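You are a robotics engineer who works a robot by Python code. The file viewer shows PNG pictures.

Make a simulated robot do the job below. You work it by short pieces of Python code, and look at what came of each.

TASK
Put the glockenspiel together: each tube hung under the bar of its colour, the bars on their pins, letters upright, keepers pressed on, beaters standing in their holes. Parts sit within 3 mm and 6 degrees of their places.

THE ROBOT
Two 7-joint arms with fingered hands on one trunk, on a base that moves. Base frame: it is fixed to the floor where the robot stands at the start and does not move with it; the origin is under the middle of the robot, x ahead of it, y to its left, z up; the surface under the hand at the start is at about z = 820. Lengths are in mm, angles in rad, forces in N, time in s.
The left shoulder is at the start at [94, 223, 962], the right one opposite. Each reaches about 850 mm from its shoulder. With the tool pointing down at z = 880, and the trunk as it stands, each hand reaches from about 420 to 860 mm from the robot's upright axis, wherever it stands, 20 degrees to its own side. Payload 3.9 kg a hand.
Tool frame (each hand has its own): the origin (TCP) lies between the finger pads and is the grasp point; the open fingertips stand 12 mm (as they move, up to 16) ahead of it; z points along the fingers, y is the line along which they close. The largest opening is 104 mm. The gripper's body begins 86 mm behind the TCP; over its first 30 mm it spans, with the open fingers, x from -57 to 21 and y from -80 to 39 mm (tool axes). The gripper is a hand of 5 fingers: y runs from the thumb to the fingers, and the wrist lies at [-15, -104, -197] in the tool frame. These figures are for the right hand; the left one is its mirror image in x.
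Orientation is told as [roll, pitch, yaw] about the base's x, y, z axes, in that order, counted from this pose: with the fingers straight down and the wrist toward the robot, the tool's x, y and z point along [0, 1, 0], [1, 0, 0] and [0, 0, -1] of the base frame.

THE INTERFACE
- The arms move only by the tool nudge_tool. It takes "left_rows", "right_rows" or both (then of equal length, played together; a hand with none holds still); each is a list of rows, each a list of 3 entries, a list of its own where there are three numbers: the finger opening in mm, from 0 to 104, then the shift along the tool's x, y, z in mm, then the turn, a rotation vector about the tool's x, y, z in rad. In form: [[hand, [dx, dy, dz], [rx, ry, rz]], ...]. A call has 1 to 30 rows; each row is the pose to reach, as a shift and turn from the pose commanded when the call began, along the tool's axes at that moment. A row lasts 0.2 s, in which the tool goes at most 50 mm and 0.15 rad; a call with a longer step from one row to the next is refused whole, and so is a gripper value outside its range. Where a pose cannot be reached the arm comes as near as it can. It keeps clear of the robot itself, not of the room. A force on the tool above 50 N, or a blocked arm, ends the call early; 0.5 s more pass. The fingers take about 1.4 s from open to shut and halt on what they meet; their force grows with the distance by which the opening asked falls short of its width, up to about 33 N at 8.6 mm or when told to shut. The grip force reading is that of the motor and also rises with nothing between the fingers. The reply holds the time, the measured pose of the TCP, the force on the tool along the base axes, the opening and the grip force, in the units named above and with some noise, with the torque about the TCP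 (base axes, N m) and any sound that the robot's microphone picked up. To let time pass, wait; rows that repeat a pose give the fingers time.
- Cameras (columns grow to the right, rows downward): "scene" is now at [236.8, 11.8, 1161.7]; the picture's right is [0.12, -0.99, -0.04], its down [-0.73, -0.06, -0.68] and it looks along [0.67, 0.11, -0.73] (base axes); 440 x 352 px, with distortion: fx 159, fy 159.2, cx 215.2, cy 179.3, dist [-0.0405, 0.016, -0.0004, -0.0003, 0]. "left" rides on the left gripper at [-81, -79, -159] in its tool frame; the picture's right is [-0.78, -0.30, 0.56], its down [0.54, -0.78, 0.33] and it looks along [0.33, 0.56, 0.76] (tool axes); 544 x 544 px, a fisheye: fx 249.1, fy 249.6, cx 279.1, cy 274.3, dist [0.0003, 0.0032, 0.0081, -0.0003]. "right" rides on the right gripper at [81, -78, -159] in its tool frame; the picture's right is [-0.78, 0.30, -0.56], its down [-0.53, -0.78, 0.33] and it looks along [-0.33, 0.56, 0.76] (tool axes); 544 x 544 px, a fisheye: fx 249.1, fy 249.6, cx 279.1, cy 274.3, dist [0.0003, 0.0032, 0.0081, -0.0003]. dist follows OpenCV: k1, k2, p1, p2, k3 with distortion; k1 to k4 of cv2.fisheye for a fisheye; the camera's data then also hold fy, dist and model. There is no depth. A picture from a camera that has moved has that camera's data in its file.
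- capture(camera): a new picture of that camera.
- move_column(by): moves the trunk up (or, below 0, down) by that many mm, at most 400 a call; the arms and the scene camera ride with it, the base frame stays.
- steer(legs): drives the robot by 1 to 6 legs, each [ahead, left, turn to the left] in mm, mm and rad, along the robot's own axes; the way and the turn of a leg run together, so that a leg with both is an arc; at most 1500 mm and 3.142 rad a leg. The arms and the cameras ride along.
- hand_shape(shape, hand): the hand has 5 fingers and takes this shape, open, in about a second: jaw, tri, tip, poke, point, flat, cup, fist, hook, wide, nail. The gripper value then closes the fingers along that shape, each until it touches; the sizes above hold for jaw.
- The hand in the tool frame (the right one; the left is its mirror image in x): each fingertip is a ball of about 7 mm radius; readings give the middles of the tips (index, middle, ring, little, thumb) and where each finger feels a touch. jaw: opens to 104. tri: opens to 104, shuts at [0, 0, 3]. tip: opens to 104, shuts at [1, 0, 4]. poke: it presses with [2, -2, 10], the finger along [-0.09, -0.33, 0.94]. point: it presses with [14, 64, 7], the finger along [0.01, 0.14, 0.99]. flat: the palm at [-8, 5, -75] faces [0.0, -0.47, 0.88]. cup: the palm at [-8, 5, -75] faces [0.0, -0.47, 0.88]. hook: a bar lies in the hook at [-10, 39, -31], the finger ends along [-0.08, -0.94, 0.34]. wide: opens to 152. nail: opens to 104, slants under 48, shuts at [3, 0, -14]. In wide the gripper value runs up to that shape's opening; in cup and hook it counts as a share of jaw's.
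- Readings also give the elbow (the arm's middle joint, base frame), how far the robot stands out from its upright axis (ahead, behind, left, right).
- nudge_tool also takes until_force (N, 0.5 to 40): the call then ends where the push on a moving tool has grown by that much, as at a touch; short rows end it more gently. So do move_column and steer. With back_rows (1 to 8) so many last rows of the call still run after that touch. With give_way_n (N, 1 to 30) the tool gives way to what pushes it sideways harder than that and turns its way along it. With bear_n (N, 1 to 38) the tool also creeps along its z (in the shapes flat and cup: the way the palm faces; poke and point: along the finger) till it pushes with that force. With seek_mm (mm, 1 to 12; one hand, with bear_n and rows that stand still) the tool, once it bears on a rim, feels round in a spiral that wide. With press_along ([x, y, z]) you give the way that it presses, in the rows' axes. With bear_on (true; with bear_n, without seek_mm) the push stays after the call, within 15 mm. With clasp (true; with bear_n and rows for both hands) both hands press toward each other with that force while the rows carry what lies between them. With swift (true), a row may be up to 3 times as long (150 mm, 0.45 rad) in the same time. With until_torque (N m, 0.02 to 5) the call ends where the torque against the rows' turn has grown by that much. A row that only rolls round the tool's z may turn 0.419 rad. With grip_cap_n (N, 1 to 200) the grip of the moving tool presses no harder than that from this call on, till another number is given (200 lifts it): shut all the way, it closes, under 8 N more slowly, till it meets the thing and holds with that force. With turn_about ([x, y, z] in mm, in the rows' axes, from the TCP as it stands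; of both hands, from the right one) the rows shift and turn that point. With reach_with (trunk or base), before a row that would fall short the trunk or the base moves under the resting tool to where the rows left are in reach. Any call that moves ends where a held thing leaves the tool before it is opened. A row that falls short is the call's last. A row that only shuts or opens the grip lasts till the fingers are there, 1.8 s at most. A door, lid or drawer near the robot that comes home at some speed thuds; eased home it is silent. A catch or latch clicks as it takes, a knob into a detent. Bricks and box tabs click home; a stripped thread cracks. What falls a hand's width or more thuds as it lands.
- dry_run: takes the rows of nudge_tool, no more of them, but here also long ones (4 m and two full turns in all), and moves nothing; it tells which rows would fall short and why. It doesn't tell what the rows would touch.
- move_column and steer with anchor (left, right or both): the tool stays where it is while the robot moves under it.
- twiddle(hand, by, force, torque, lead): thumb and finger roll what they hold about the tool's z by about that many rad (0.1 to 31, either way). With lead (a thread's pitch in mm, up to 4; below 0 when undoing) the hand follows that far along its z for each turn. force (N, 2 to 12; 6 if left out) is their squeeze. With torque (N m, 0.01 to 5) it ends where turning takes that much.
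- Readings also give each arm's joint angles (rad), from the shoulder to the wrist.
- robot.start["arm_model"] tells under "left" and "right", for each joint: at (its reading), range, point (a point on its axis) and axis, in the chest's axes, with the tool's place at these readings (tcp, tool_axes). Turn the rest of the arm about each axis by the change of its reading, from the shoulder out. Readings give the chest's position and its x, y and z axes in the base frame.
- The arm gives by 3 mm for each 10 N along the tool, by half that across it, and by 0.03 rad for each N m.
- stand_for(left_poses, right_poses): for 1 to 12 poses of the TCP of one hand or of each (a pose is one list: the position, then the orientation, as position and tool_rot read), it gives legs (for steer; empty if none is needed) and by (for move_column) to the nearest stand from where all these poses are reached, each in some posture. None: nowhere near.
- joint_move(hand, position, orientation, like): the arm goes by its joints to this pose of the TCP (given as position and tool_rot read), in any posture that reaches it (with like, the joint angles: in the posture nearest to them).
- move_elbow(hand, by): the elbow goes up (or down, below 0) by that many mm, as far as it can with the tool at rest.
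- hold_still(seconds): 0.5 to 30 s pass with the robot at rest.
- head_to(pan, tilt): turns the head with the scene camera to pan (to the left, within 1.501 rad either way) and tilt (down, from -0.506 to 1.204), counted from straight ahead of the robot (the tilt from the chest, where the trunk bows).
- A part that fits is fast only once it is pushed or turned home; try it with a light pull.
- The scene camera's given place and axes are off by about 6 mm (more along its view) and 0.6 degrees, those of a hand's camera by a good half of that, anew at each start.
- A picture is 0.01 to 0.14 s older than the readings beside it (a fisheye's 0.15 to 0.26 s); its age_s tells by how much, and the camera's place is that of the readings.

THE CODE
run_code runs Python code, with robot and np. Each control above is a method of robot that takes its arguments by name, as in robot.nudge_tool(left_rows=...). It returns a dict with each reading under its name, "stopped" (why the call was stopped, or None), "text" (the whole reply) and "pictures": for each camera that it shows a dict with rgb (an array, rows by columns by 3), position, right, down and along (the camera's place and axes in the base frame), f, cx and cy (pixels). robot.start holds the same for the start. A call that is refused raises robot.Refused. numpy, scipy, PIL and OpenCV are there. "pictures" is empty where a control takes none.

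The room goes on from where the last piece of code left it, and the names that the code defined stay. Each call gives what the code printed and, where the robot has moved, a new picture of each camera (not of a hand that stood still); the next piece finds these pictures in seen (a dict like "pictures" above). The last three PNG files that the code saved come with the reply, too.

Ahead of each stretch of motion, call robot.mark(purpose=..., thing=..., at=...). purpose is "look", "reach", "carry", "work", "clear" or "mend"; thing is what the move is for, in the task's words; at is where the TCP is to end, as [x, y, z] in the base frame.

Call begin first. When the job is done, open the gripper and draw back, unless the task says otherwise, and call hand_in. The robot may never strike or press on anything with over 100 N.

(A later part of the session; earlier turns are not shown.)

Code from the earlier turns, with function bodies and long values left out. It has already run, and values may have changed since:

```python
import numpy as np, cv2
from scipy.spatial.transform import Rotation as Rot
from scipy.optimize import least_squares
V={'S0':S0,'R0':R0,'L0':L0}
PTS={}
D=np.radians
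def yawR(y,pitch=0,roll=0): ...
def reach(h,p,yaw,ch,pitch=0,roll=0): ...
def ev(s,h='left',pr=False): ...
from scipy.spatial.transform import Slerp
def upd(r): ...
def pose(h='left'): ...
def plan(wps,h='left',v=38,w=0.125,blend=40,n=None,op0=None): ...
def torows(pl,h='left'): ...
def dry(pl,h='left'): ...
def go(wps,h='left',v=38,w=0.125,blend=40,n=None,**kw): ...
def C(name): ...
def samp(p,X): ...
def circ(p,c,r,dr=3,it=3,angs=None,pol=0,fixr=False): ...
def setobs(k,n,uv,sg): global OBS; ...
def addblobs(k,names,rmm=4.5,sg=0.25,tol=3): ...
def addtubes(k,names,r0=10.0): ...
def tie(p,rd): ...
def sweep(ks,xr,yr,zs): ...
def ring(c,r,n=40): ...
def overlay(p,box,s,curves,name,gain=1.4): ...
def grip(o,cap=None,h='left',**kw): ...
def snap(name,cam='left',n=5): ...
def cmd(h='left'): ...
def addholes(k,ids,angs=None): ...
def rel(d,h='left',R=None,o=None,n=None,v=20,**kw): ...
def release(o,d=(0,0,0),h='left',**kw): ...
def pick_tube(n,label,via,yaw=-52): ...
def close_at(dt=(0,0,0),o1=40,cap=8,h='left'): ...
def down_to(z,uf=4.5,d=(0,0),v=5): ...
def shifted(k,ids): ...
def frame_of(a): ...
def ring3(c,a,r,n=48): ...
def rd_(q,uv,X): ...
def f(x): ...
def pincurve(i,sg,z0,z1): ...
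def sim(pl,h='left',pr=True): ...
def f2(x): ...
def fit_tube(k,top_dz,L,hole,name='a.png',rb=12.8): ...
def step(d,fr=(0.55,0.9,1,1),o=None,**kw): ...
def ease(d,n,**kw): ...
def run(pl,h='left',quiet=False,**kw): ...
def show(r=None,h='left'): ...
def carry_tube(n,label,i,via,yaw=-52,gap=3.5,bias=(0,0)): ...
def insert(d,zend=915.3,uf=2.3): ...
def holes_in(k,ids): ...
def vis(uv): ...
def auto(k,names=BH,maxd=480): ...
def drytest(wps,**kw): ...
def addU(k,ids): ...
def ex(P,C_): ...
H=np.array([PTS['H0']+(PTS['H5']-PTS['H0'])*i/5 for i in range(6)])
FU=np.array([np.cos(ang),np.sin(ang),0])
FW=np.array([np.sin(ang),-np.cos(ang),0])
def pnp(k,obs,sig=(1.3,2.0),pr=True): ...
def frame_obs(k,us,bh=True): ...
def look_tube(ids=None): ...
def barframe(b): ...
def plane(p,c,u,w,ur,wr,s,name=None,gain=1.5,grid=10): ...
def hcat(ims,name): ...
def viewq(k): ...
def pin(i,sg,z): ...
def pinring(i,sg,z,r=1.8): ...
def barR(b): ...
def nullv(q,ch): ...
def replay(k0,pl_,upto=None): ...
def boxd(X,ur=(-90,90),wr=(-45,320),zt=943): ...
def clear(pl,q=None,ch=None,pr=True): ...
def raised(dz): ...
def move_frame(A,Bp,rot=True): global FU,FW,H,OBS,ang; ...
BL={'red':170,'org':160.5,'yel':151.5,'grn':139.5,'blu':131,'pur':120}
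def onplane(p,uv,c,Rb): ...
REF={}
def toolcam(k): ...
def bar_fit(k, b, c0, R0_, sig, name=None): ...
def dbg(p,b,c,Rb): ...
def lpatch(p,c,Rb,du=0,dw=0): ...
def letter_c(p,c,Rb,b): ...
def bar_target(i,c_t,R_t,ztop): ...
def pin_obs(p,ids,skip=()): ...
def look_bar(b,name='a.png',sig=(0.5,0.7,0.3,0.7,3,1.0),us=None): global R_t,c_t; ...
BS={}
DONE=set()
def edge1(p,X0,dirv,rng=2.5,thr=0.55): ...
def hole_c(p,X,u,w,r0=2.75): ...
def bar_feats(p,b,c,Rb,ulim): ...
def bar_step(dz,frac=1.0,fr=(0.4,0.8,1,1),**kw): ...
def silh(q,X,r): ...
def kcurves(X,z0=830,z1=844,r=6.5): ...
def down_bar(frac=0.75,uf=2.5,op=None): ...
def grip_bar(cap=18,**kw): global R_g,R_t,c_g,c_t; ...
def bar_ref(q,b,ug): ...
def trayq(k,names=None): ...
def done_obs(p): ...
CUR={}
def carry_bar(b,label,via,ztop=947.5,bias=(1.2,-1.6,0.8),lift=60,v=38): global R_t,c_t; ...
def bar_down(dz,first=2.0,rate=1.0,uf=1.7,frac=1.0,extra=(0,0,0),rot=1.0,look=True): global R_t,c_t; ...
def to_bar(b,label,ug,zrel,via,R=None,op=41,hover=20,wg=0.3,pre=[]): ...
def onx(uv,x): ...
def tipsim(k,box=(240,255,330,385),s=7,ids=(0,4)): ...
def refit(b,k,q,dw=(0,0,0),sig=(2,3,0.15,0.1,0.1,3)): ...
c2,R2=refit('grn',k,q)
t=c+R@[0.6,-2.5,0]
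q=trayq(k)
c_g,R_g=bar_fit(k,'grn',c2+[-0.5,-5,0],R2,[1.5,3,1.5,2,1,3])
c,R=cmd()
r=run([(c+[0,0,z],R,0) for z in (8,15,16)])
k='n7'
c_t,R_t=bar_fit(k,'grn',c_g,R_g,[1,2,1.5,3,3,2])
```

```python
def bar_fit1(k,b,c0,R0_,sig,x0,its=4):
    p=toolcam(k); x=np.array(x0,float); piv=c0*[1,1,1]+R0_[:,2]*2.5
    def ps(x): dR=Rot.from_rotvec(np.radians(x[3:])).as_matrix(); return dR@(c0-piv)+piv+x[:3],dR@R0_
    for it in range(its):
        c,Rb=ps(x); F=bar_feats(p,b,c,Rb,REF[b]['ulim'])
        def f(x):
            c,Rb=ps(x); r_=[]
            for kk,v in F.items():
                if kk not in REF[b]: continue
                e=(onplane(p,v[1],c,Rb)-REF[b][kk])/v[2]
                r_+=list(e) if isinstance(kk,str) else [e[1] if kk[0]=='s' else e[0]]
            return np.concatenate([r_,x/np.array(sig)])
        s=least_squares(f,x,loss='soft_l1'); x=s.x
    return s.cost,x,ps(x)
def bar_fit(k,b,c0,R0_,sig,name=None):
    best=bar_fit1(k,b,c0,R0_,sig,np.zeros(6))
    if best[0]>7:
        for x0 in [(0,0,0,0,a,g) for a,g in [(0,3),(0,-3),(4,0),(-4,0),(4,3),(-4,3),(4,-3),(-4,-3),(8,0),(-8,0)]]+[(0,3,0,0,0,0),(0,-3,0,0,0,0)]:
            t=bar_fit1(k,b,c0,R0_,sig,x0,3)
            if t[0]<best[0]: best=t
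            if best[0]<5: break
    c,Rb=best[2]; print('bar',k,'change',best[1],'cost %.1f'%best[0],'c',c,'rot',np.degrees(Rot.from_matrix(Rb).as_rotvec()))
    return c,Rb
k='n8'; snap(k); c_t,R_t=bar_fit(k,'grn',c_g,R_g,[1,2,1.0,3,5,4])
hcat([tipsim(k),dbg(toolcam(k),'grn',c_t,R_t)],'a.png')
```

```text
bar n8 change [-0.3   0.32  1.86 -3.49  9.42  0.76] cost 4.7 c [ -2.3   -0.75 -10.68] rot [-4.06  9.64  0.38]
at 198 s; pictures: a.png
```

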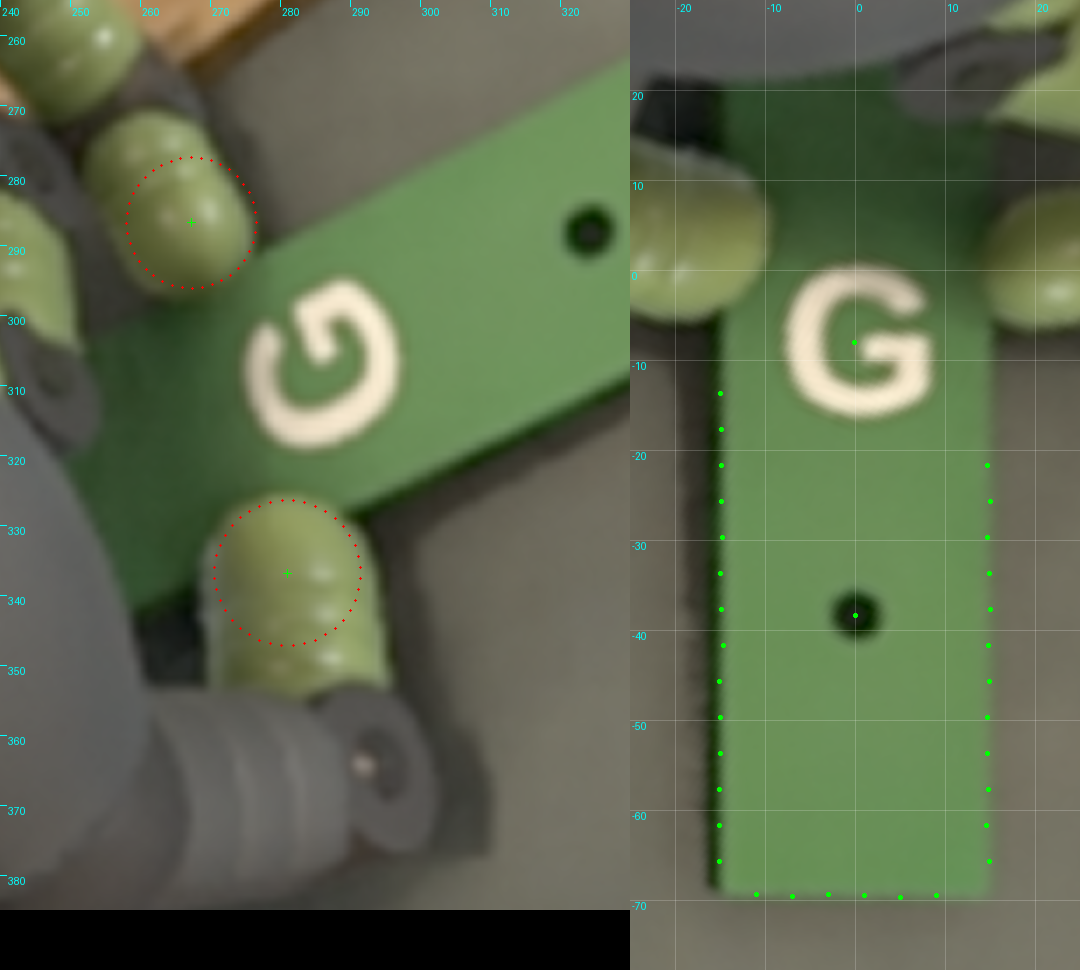

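```python
c,R=cmd(); r=run([(c+[0,0,z],R,0) for z in (4,6,6,6)])
print(r['left_fingertips'])
k='n9'; snap(k); c_t,R_t=bar_fit(k,'grn',c_t,R_t,[1,2,1.0,3,5,4]); q=trayq(k); print(q['P'], 'near end', q['P']+q['R']@(c_t-69*R_t[:,0]))
hcat([tipsim(k),dbg(toolcam(k),'grn',c_t,R_t)],'a.png')
```

```text
t 199.3 p [733.0, -54.5, 842.2] rpy [0.2, 0.1, 4.5] F [0.2, 0.2, -0.7] M [0.02, 0.0, -0.02] w 25.1 gf 5.2 elb [496.8, 227.1, 1064.8] 
    ['left_mean force: [0.01, 0.01, -0.4]', 'left_touch: [[1.0, 14.8, -8.8], -, -, -, [1.4, -15.2, -7.4]]', 'stops so far: 1']
[[-2.7, 20.3, -14.0], [9.1, -3.2, -56.9], [24.9, -5.4, -64.2], [37.4, -5.9, -69.0], [-2.0, -20.9, -15.3]]
bar n9 change [ 0.28  0.08  0.25 -0.51  0.91 -1.06] cost 2.9 c [ -2.06  -0.68 -10.42] rot [-4.48 10.59 -0.69]
pnp n9 4 rms 0.17 true-read [0.38 1.11 0.26]
[733.38 -53.39 842.46] near end [ 739.53 -123.    840.06]
at 199 s; pictures: scene, left, a.png
```

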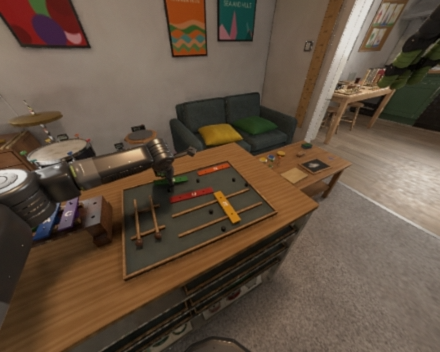

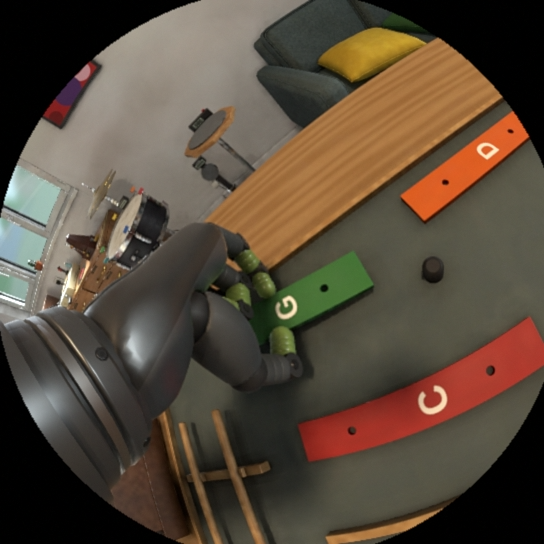

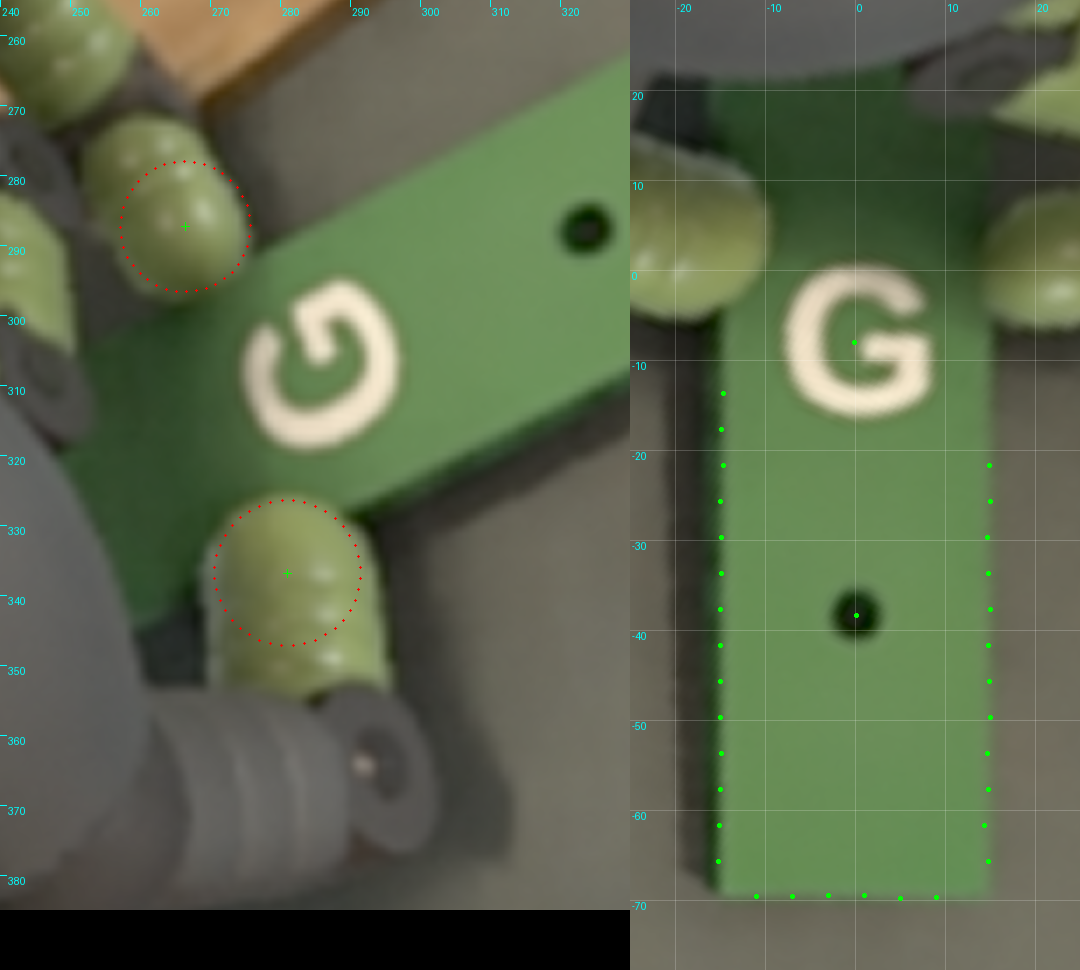

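```python
c_g,R_g=c_t,R_t
ROLL={'k':0.0}
def bar_target(i,c_t,R_t,ztop):
    Rw=np.stack([FU,FW,[0,0,-1.]],1); R=Rw@R_t.T
    # leave a share of the bar's roll in the grip unlevelled
    rl=np.arcsin(R_t[2,1])*ROLL['k']; R=Rot.from_rotvec(FU*rl).as_matrix()@R
    cw=H[i]*[1,1,0]+[0,0,ztop]; return cw-R@c_t,R
ROLL['k']=0.7
Pt,Rt=bar_target(3,c_t,R_t,948); print(Pt,Rt.round(3),(Rt@R_t).round(3),H[3])
c,R=cmd(); sl=Slerp([0,1],Rot.from_matrix([R,Rt]))
via=[(np.array([715,0,935.]),sl(0.2).as_matrix(),0),(np.array([670,130,975.]),sl(0.65).as_matrix(),0)]
pl=plan([(c+[0,0,35],R,0)]+via+[(Pt*[1,1,0]+[0,0,968],Rt,0),(Pt+[0,0,1.5],Rt,0)],blend=25,v=34,w=0.11); print(len(pl)); clear(pl); dry(pl+[(Pt-[0,0,22],Rt,0)]);
```

```text
[582.5  331.03 937.36] [[ 0.98  0.12 -0.18]
 [ 0.12 -0.99 -0.  ]
 [-0.18 -0.02 -0.98]] [[ 0.99  0.14  0.01]
 [ 0.14 -0.99 -0.06]
 [-0.    0.06 -1.  ]] [582.33 331.47 904.7 ]
19
elbow clearance (123, array([ 500.,  225., 1069.]), array([734., -56., 856.])) min z 1054 ik err 0.0 end q [1.9, 1.59, -1.46, 1.29, 2.15, -1.79, -1.1] [ 329.  452. 1054.]
dry: every row is in reach
left fingertips at the last pose, as now bent (base frame): [[583.0, 312.0, 927.0], [599.0, 336.0, 968.0], [616.0, 341.0, 972.0], [628.0, 342.0, 974.0], [578.0, 352.0, 929.0]]
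at 199 s; pictures: scene
```

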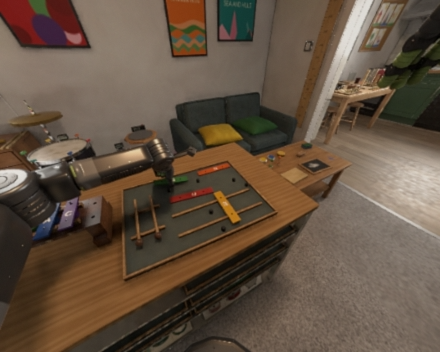

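```python
CUR['b']='grn'; bias=np.array([1.2,-1.4,0.8])
robot.mark(purpose='carry',thing='green bar',at=bar_target(3,c_t,R_t,926)[0].round().tolist())
pl=plan([(c+[0,0,35],R,0)]+via+[(Pt*[1,1,0]+bias+[0,0,966],Rt,0),(Pt+bias+[0,0,2.5],Rt,0)],blend=25,v=34,w=0.11)+[(Pt+bias+[0,0,1.0],Rt,0)]*2
r=run(pl); print(r['left_fingertips'])
q=look_bar('grn',sig=(0.7,1,1,2,4,2)); dbg(toolcam('o_grn'),'grn',c_t,R_t).save('b.png')
```

```text
t 204.3 p [581.2, 330.6, 936.9] rpy [-10.5, 0.9, -82.9] F [-0.2, -0.4, -0.9] M [-0.01, -0.05, 0.01] w 25.1 gf 5.4 elb [325.4, 451.0, 1053.8] 
    ['left_touch: [[0.7, 15.1, -8.7], -, -, -, [2.4, -15.2, -7.5]]', 'stops so far: 1']
[[-1.6, 18.5, -14.0], [9.1, -3.2, -56.9], [24.9, -5.4, -64.2], [37.4, -5.9, -69.0], [-2.0, -20.9, -15.3]]
pnp o_grn 12 rms 0.46 true-read [1.69 1.17 1.18]
bar o_grn change [0.25 0.19 0.94 0.12 5.86 0.03] cost 8.5 c [-2.06 -0.48 -9.42] rot [-4.4  16.44 -0.42]
far  pin-hole: u -0.57 w 0.33 z -10.04
near pin-hole: u -0.99 w 0.21 z -10.49
dP [-1.22 -0.66  0.02] dR [-0.42  5.95 -0.07] true-cmd [-0.81  2.13 -1.08]
at 204 s; pictures: scene, left, a.png, b.png
```

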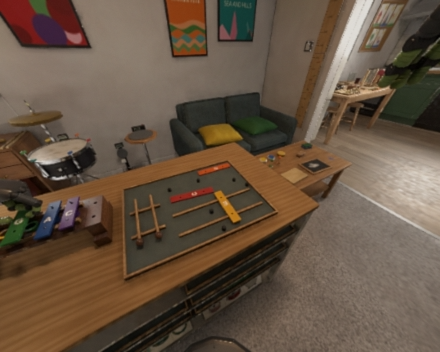

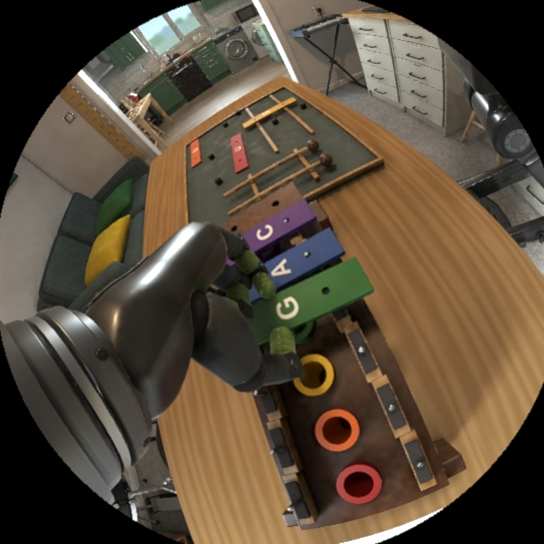

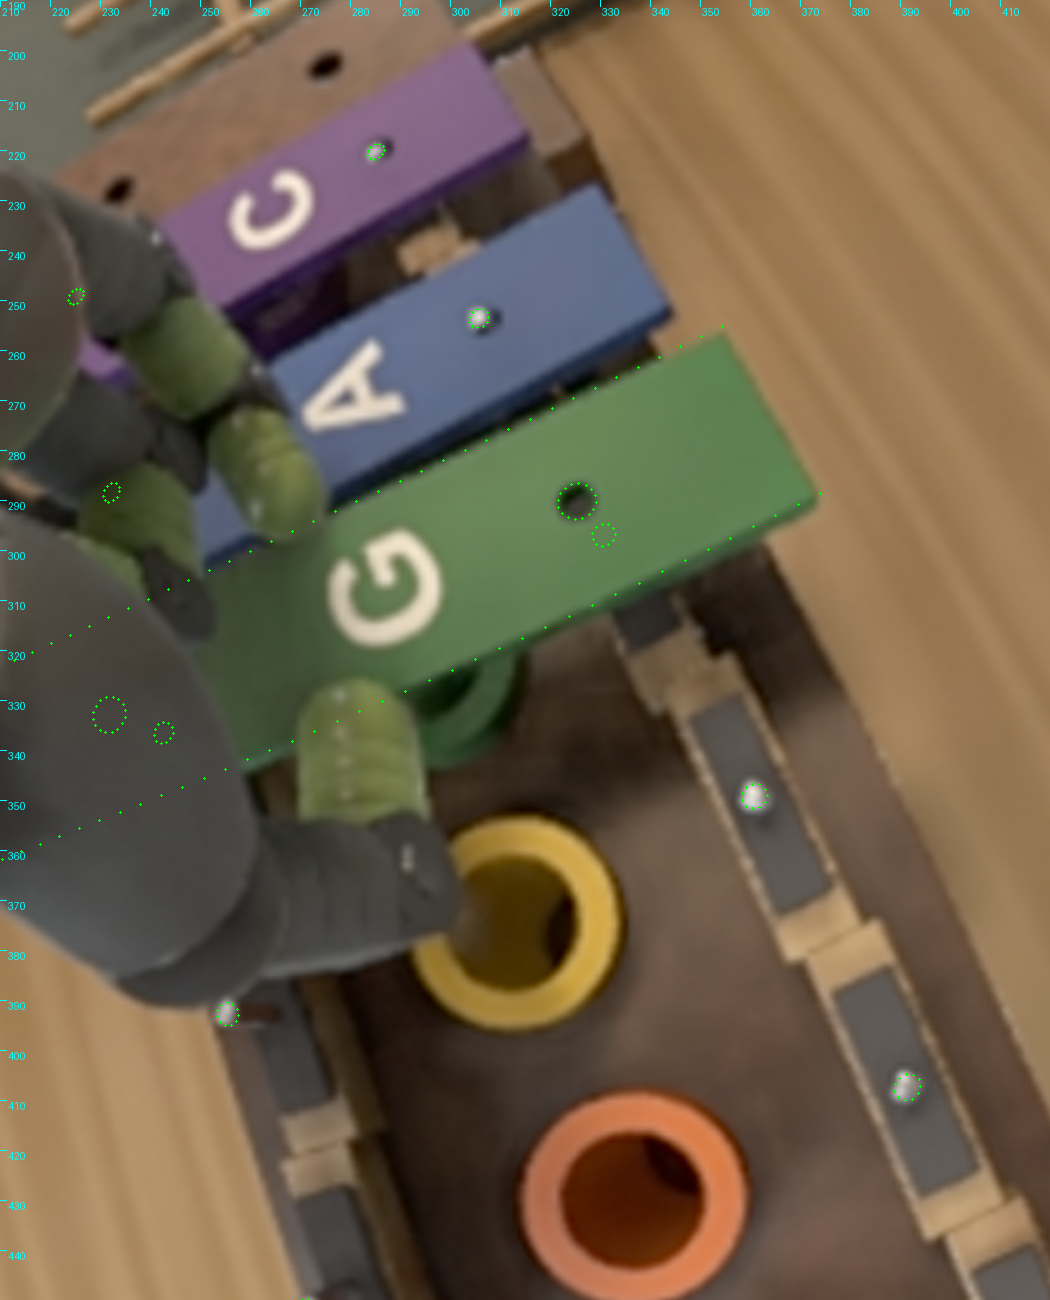

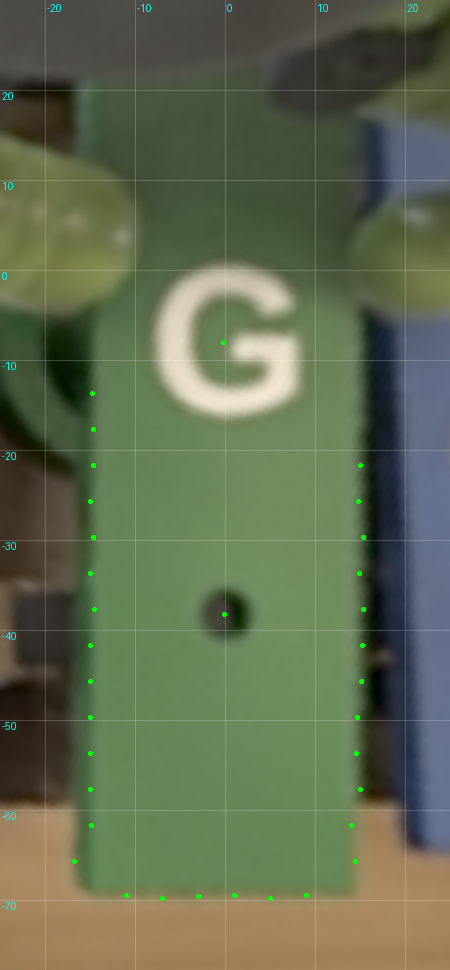

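```python
c,R=cmd(); d=-0.7*FU-0.1*FW
zs=[3,6.5,8.7,10,11.2,12.4,13.6,15,16.5,17.5]
r=run([(c+d*min(1,z/6)-[0,0,z],R,0) for z in zs],until_force=1.7); print(r['left_fingertips'])
q=look_bar('grn',sig=(0.7,1,1,2,4,2)); dbg(toolcam('o_grn'),'grn',c_t,R_t).save('b.png'); print('ztop',BS['ztop'])
```

```text
t 206.0 p [579.3, 330.0, 927.1] rpy [-10.5, 0.9, -82.9] F [-0.2, 0.0, -0.6] M [0.04, 0.02, 0.03] w 25.3 gf 5.1 elb [321.7, 453.8, 1053.7] STOP: stopped in row 6 (left hand): the force on the tool changed by as much as was asked; the commanded pose now li
    ['left_touch: [[1.6, 14.0, -9.4], -, -, -, [2.5, -16.1, -7.2]]', 'stops so far: 1']
[[-1.6, 18.5, -14.0], [9.1, -3.2, -56.9], [24.7, -4.4, -65.0], [37.4, -5.9, -69.0], [-1.2, -20.6, -15.3]]
pnp o_grn 12 rms 0.40 true-read [ 1.32  0.07 -0.03]
bar o_grn change [0.21 0.25 0.57 0.22 0.75 0.09] cost 7.1 c [-1.88 -0.22 -8.85] rot [-4.2  17.19 -0.27]
far  pin-hole: u 1.84 w -1.40 z 1.09
near pin-hole: u 1.32 w -1.26 z 1.59
dP [0.91 1.25 0.03] dR [-0.55  6.65  0.13] true-cmd [-2.37  0.44 -0.03]
ztop 936.1205298830439
at 206 s; pictures: scene, left, a.png, b.png
```

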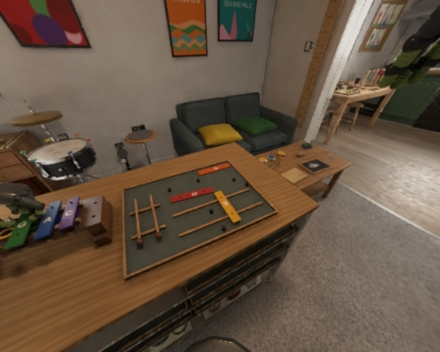

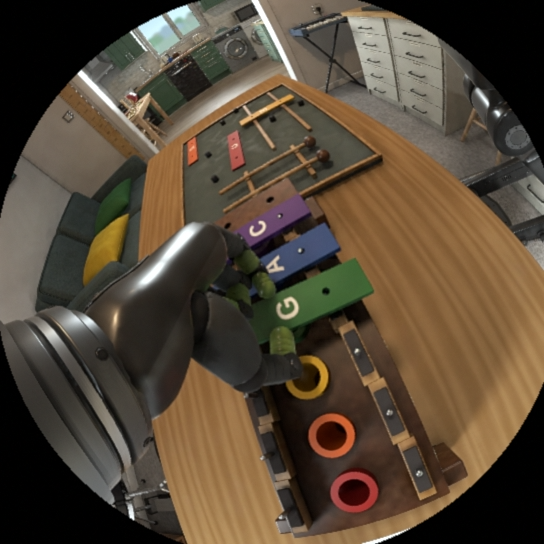

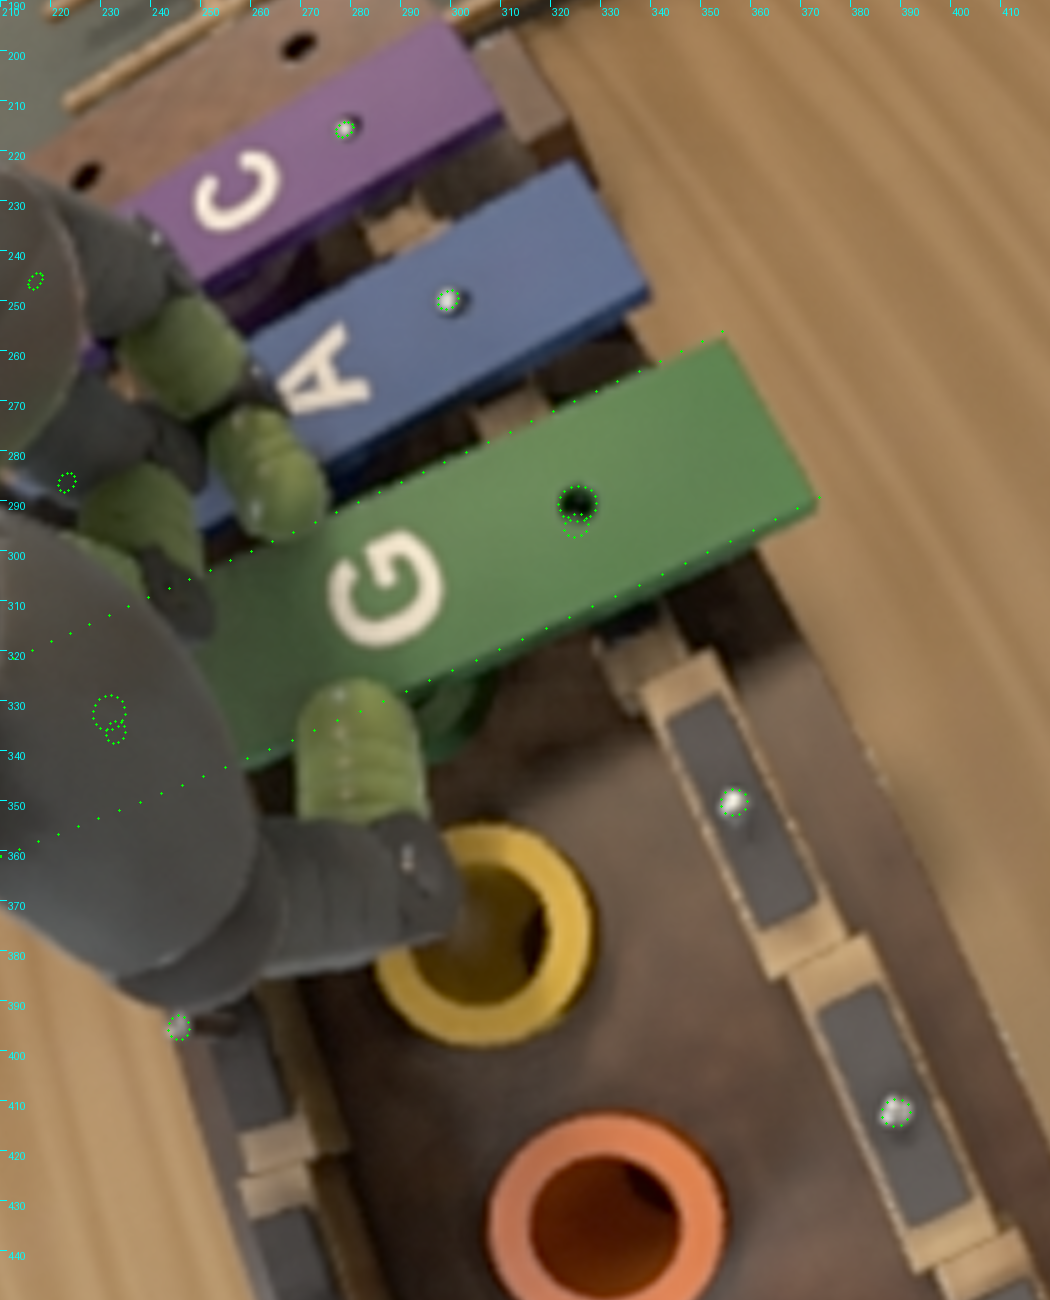

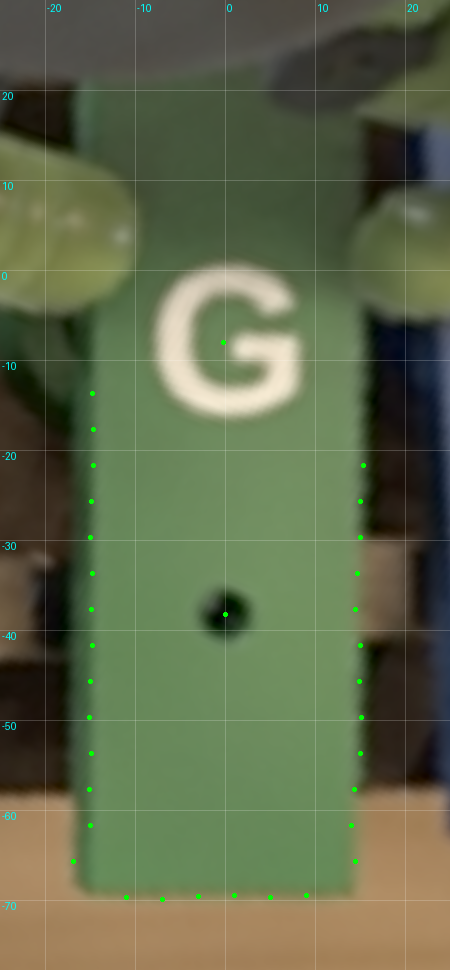

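```python
c,R=cmd(); d=1.7*FU-1.3*FW
pl=[(c+d*0.6+[0,0,1.0],R,0),(c+d+[0,0,0.8],R,0)]+[(c+d-[0,0,z],R,0) for z in (0,1,2,3,4.2,5.5,7)]
r=run(pl,until_force=2); print(r['left_fingertips'])
q=look_bar('grn',sig=(0.7,1,1,2,4,2)); print('ztop',BS['ztop'])
```

```text
t 208.2 p [582.1, 331.5, 920.4] rpy [-10.5, 0.9, -82.9] F [-0.1, -1.2, 0.0] M [-0.02, 0.01, 0.0] w 25.3 gf 5.5 elb [321.7, 453.8, 1053.7] 
    ['left_touch: [[1.2, 14.0, -9.8], -, -, -, [2.3, -16.0, -7.8]]', 'stops so far: 1']
[[-3.4, 18.3, -13.7], [9.1, -3.2, -56.9], [24.7, -4.4, -65.0], [37.4, -5.9, -69.0], [-1.0, -21.1, -14.1]]
pnp o_grn 12 rms 0.48 true-read [0.94 0.67 0.16]
bar o_grn change [ 0.14 -0.41 -0.02 -1.09 -9.43  1.99] cost 6.7 c [-1.33 -0.71 -8.95] rot [-5.53  7.69  1.19]
far  pin-hole: u -0.83 w -0.35 z 13.91
near pin-hole: u -0.95 w 1.91 z 1.83
dP [-0.53 -1.11 -0.01] dR [ 1.28 -2.62  1.67] true-cmd [-1.46  1.02  0.46]
ztop 929.6095403798416
at 208 s; pictures: scene, left, a.png
```

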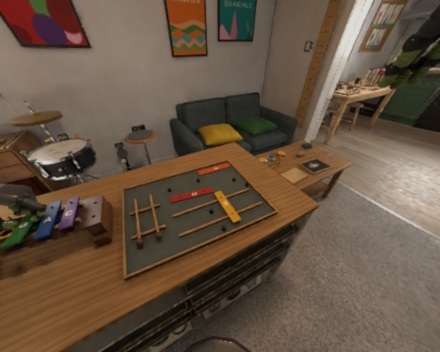

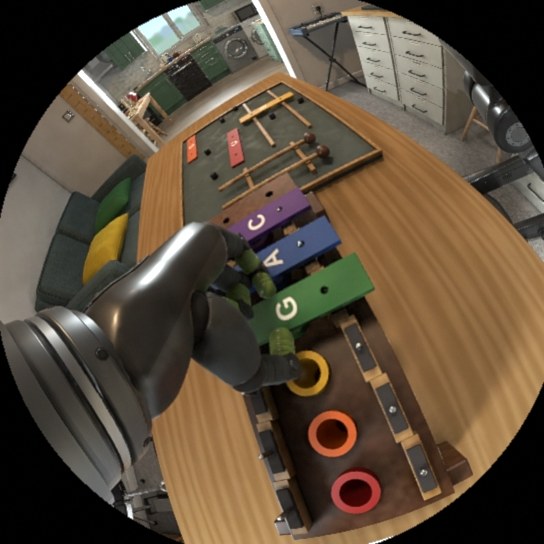

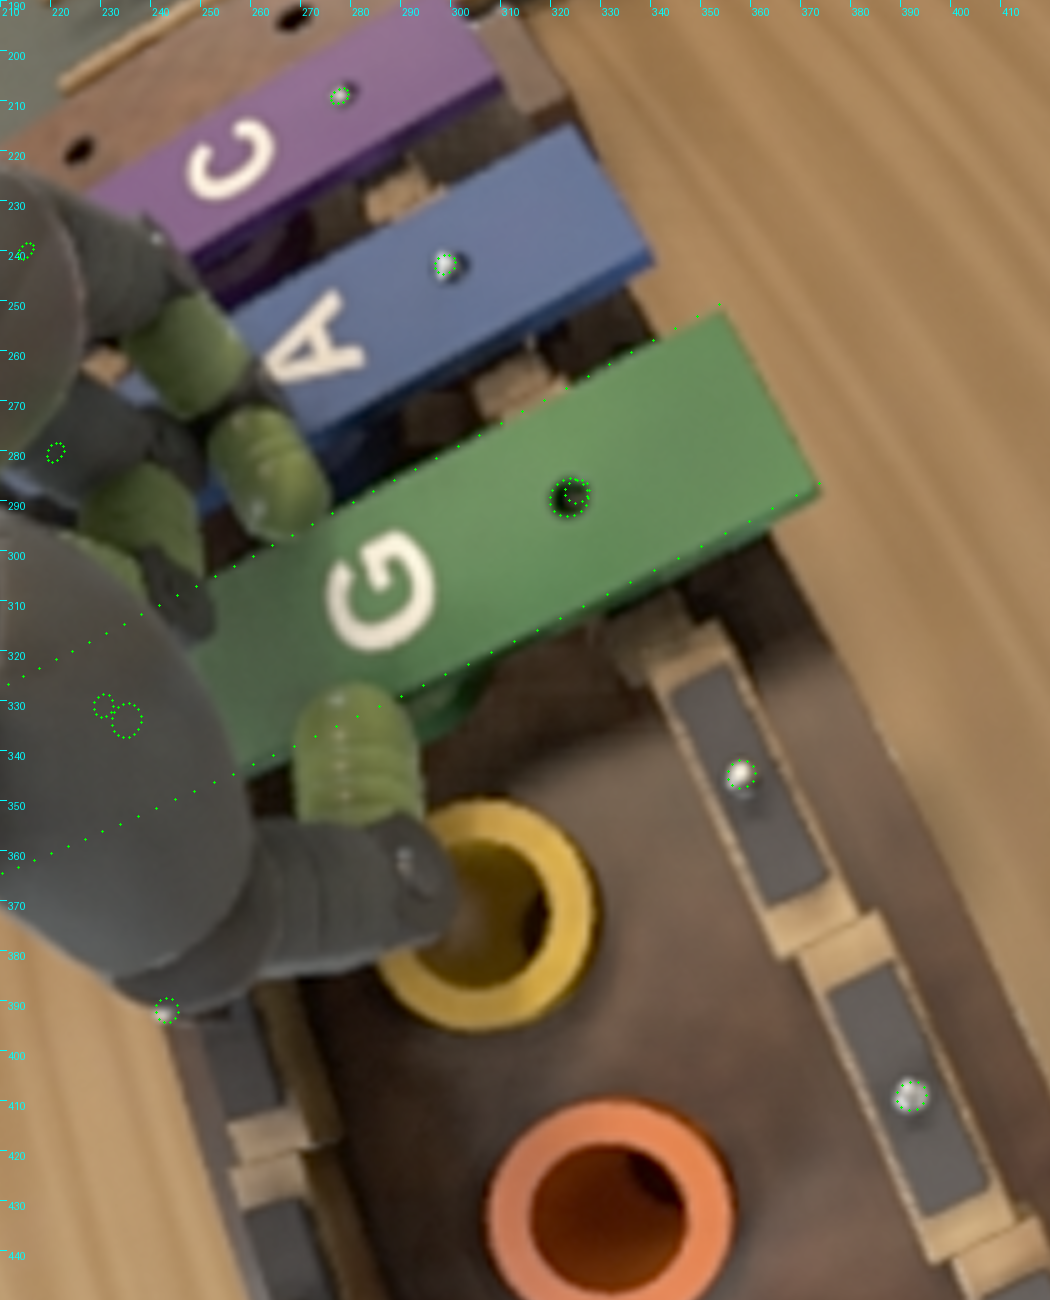

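```python
c,R=cmd(); d=-0.7*FU+0.9*FW; R2=Rot.from_euler('z',D(1.2)).as_matrix()@R
pl=[(c+d*0.6+[0,0,0.3],Slerp([0,1],Rot.from_matrix([R,R2]))(0.6).as_matrix(),0),(c+d+[0,0,0.2],R2,0)]+[(c+d-[0,0,z],R2,0) for z in (0.5,1.3,2,2)]
r=run(pl,until_force=2); print(r['left_fingertips'])
q=look_bar('grn',sig=(0.7,1,1,2,4,2)); print('ztop',BS['ztop'])
```

```text
t 209.9 p [581.9, 331.1, 920.0] rpy [-10.7, 1.3, -81.7] F [0.3, -0.3, 0.0] M [0.0, -0.02, 0.02] w 25.3 gf 4.9 elb [318.4, 454.0, 1053.9] STOP: stopped in row 6 (left hand): the force on the tool changed by as much as was asked; the commanded pose now li
    ['left_touch: [[1.1, 14.1, -7.5], -, -, -, [2.2, -15.8, -6.8]]', 'stops so far: 1']
[[-1.8, 18.5, -13.8], [9.1, -3.2, -56.9], [24.7, -4.4, -65.0], [37.4, -5.9, -69.0], [-1.0, -21.1, -14.1]]
pnp o_grn 12 rms 0.46 true-read [ 0.27  0.08 -0.58]
bar o_grn change [-0.2  -0.1   0.26  0.57  6.37 -1.2 ] cost 8.3 c [-1.81 -0.77 -8.64] rot [-4.82 14.1   0.34]
far  pin-hole: u 0.18 w 0.30 z 11.09
near pin-hole: u 0.03 w -0.24 z 7.37
dP [-0.11 -0.29  0.  ] dR [-0.17  3.51 -0.4 ] true-cmd [-1.76  1.01 -0.58]
ztop 928.254377039978
at 210 s; pictures: scene, a.png
```

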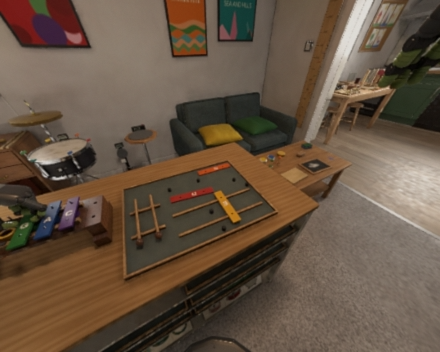

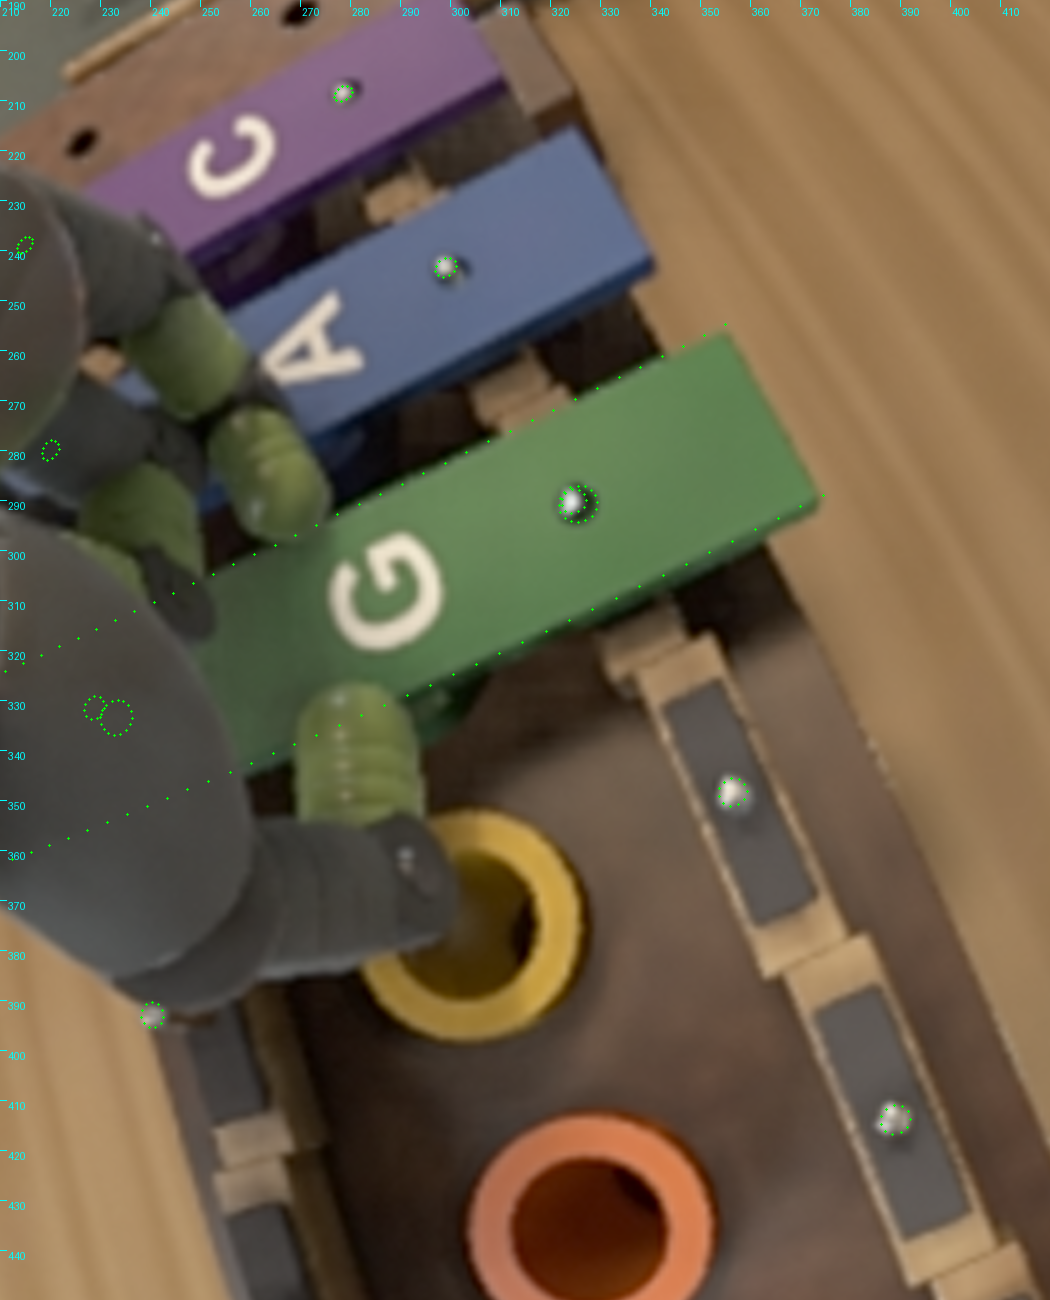

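```python
robot.mark(purpose='clear',thing='green bar',at=[570,330,975])
c,R=cmd(); t=c-1.5*FW+[0,0,0.5]
r=run([(t,R,32),(t,R,32)],grip_cap_n=200); print(r['left_fingertips'])
k='rl_grn'; snap(k); q=look_bar('grn',sig=(1,2,3,4,4,2)); print('ztop',BS['ztop'])
```

```text
t 210.7 p [582.1, 333.3, 920.5] rpy [-10.7, 1.3, -81.7] F [0.4, -0.4, 0.6] M [0.0, 0.02, -0.01] w 30.8 gf 0.0 elb [318.4, 454.0, 1053.9] 
    ['stops so far: 1']
[[-1.9, 22.4, -14.8], [8.6, -4.6, -54.6], [25.3, -5.3, -61.7], [36.9, -6.7, -68.2], [-1.0, -23.3, -15.0]]
pnp o_grn 12 rms 0.55 true-read [-0.2  -0.82 -0.72]
bar o_grn change [ 0.72  1.19  3.01  2.71 -2.68 -0.95] cost 4.4 c [-0.98  0.54 -5.66] rot [-2.01 11.45 -0.38]
far  pin-hole: u 0.14 w 0.83 z 15.62
near pin-hole: u 0.13 w -0.14 z 8.36
dP [ 0.19 -0.45 -0.01] dR [-0.79  0.74 -0.73] true-cmd [-1.82  0.83 -0.72]
ztop 925.5072098155547
at 211 s; pictures: scene, left, a.png
```

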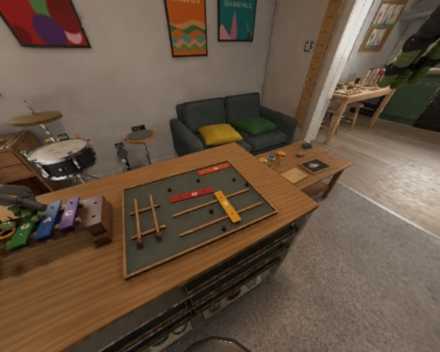

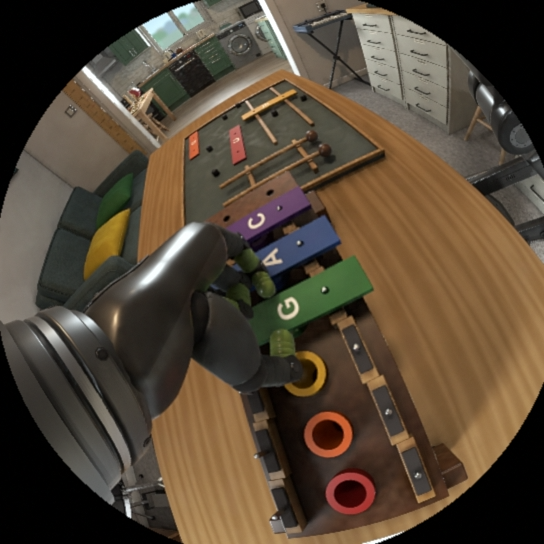

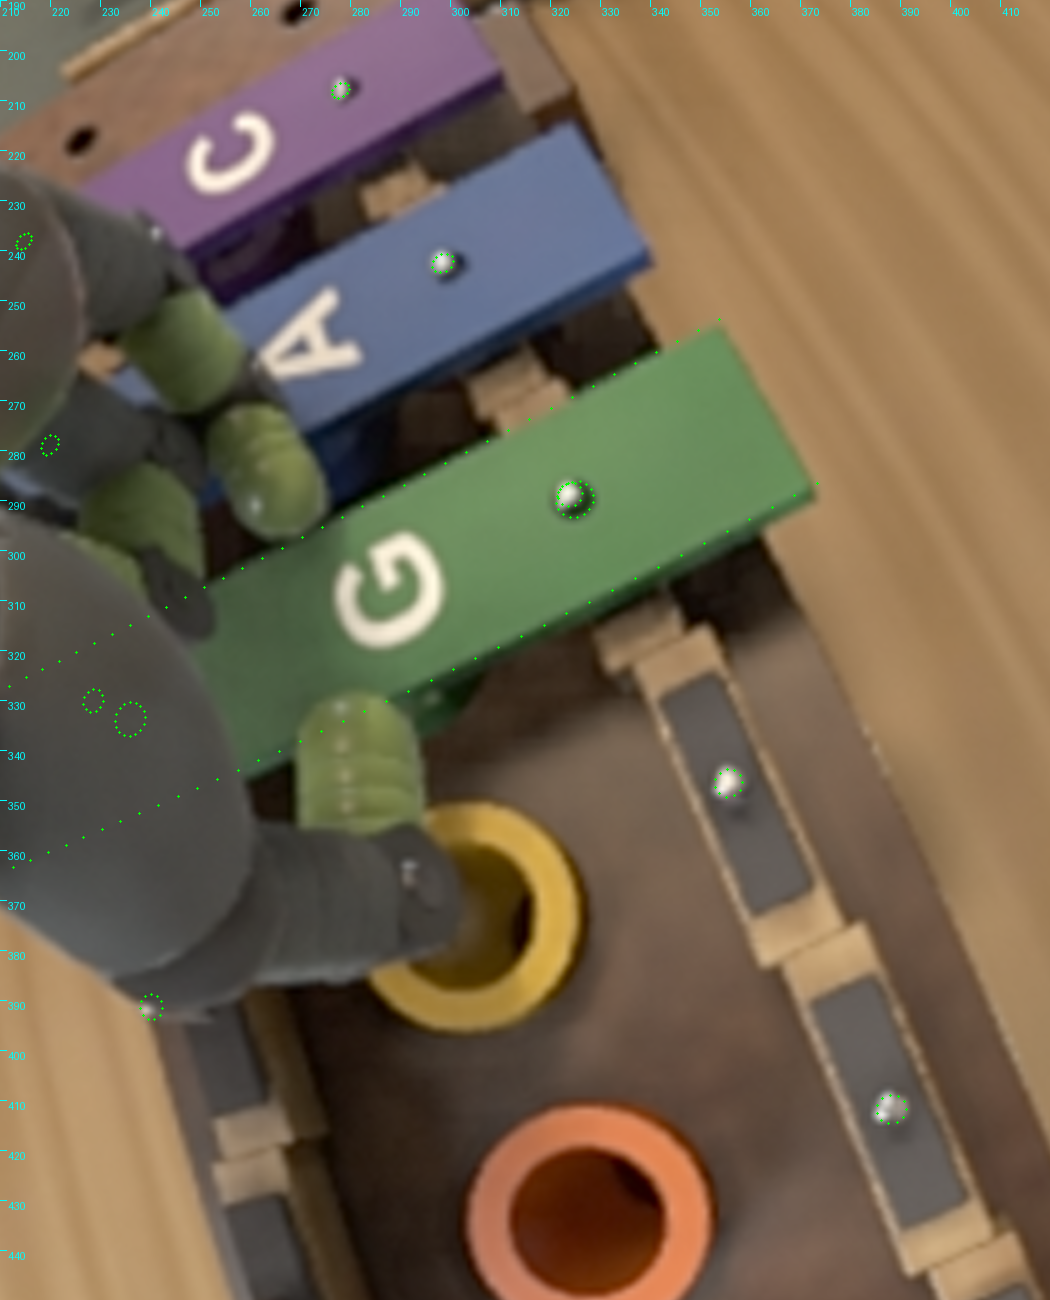

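```python
DONE.add(3); CUR.clear()
cB,uB,wB,nB,sp=barframe('yel'); print(cB,uB,wB,sp,BL)
Ry=barR('yel'); G=cB+[0,0,1.5]
c,R=cmd()
via=[(c+[0,0,12],R,32),(c+[-5,-5,58],R,32),(np.array([575,120,975.]),yawR(-25),60),(np.array([545,-110,935.]),yawR(50),90),(G+[0,0,52],Ry,104)]
pl=plan(via,blend=25,v=42,w=0.135); print(len(pl)); clear(pl+[(G,Ry,41)]); dry(pl+[(G,Ry,41)]); o=sim(pl+[(G,Ry,41)])
ims=[plane(C(k),cB,uB,wB,(-95,95),(-70,70),5) for k in ['sc','n1']]; hcat(ims,'a.png'); print(list(V.keys())[-60:])
```

```text
[ 538.21 -227.42  844.28] [-0.99 -0.12 -0.  ] [-0.12  0.99  0.  ] 83.23123316366289 {'red': 170, 'org': 160.5, 'yel': 151.5, 'grn': 139.5, 'blu': 131, 'pur': 120}
27
elbow clearance (137, array([ 462.,  324., 1077.]), array([563.,  26., 959.])) min z 1053 ik err 0.0 end q [1.98, -0.32, -2.4, 0.62, 2.27, -1.92, 2.83] [ 402.  -68. 1107.]
dry: every row is in reach
left fingertips at the last pose, as now bent (base frame): [[538.0, -205.0, 859.0], [530.0, -232.0, 899.0], [514.0, -235.0, 907.0], [503.0, -238.0, 913.0], [543.0, -250.0, 860.0]]
0 [583. 331. 936.] q [1.78, 1.59, -1.34, 1.29, 2.15, -1.76, -1.09] elb [ 327.  455. 1053.] wr [ 620.  438. 1129.] 0.0
4 [577. 252. 977.] q [1.84, 1.65, -1.26, 1.68, 2.02, -1.51, -0.48] elb [ 308.  464. 1053.] wr [ 564.  355. 1175.] 0.0
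8 [575. 145. 975.] q [1.84, 1.53, -1.23, 2.1, 1.53, -1.37, 0.47] elb [ 342.  446. 1058.] wr [ 499.  214. 1174.] 0.0
12 [566.  49. 963.] q [1.86, 1.13, -1.3, 2.21, 1.19, -1.76, 1.37] elb [ 440.  357. 1073.] wr [ 462.   68. 1160.] 0.0
16 [554. -43. 947.] q [2.01, 0.66, -1.59, 1.98, 1.29, -2.01, 2.11] elb [ 492.  222. 1122.] wr [ 455.  -78. 1144.] 0.0
20 [ 544. -130.  929.] q [2.1, 0.25, -1.82, 1.52, 1.61, -2.01, 2.6] elb [ 478.   91. 1158.] wr [ 476. -210. 1126.] 0.0
24 [ 540. -205.  905.] q [2.07, -0.14, -2.08, 0.89, 1.99, -2.01, 2.83] elb [ 430.  -22. 1146.] wr [ 521. -308. 1102.] 0.0
27 [ 538. -227.  846.] q [1.98, -0.32, -2.4, 0.62, 2.27, -1.92, 2.83] elb [ 402.  -68. 1107.] wr [ 536. -333. 1043.] 0.0
['h3', 'h4', 'pre_Torg', 'g_Torg', 'o_Torg', 'ins', 'm1', 'ms', 'm2', 'm3', 'm4', 'pre_Tpur', 'g_Tpur', 'o_Tpur', 'pre_Tyel', 'g_Tyel', 'o_Tyel', 'pre_Tgrn', 'g_Tgrn', 'o_Tgrn', 'preB', 'B0', 'pre_Tred', 'g_Tred', 'o_Tred', 'r2', 'r1', 'rel0', 'b1', 's1', 'rr1', 'b2', 'bp1', 'bp2', 'bp3', 'o_pur', 'rel_pur', 'bh_blu', 'bd_blu', 'bg_blu', 'o_blu', 'rel_blu', 'bh_grn', 'bd_grn', 'bd2_grn', 'bg_grn', 'bl_grn', 'bl2_grn', 'n1', 'sc', 'n2', 'n3', 'n4', 'n5', 'n6', 'n7', 'n8', 'n9', 'o_grn', 'rl_grn']
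at 211 s; pictures: scene, a.png
```

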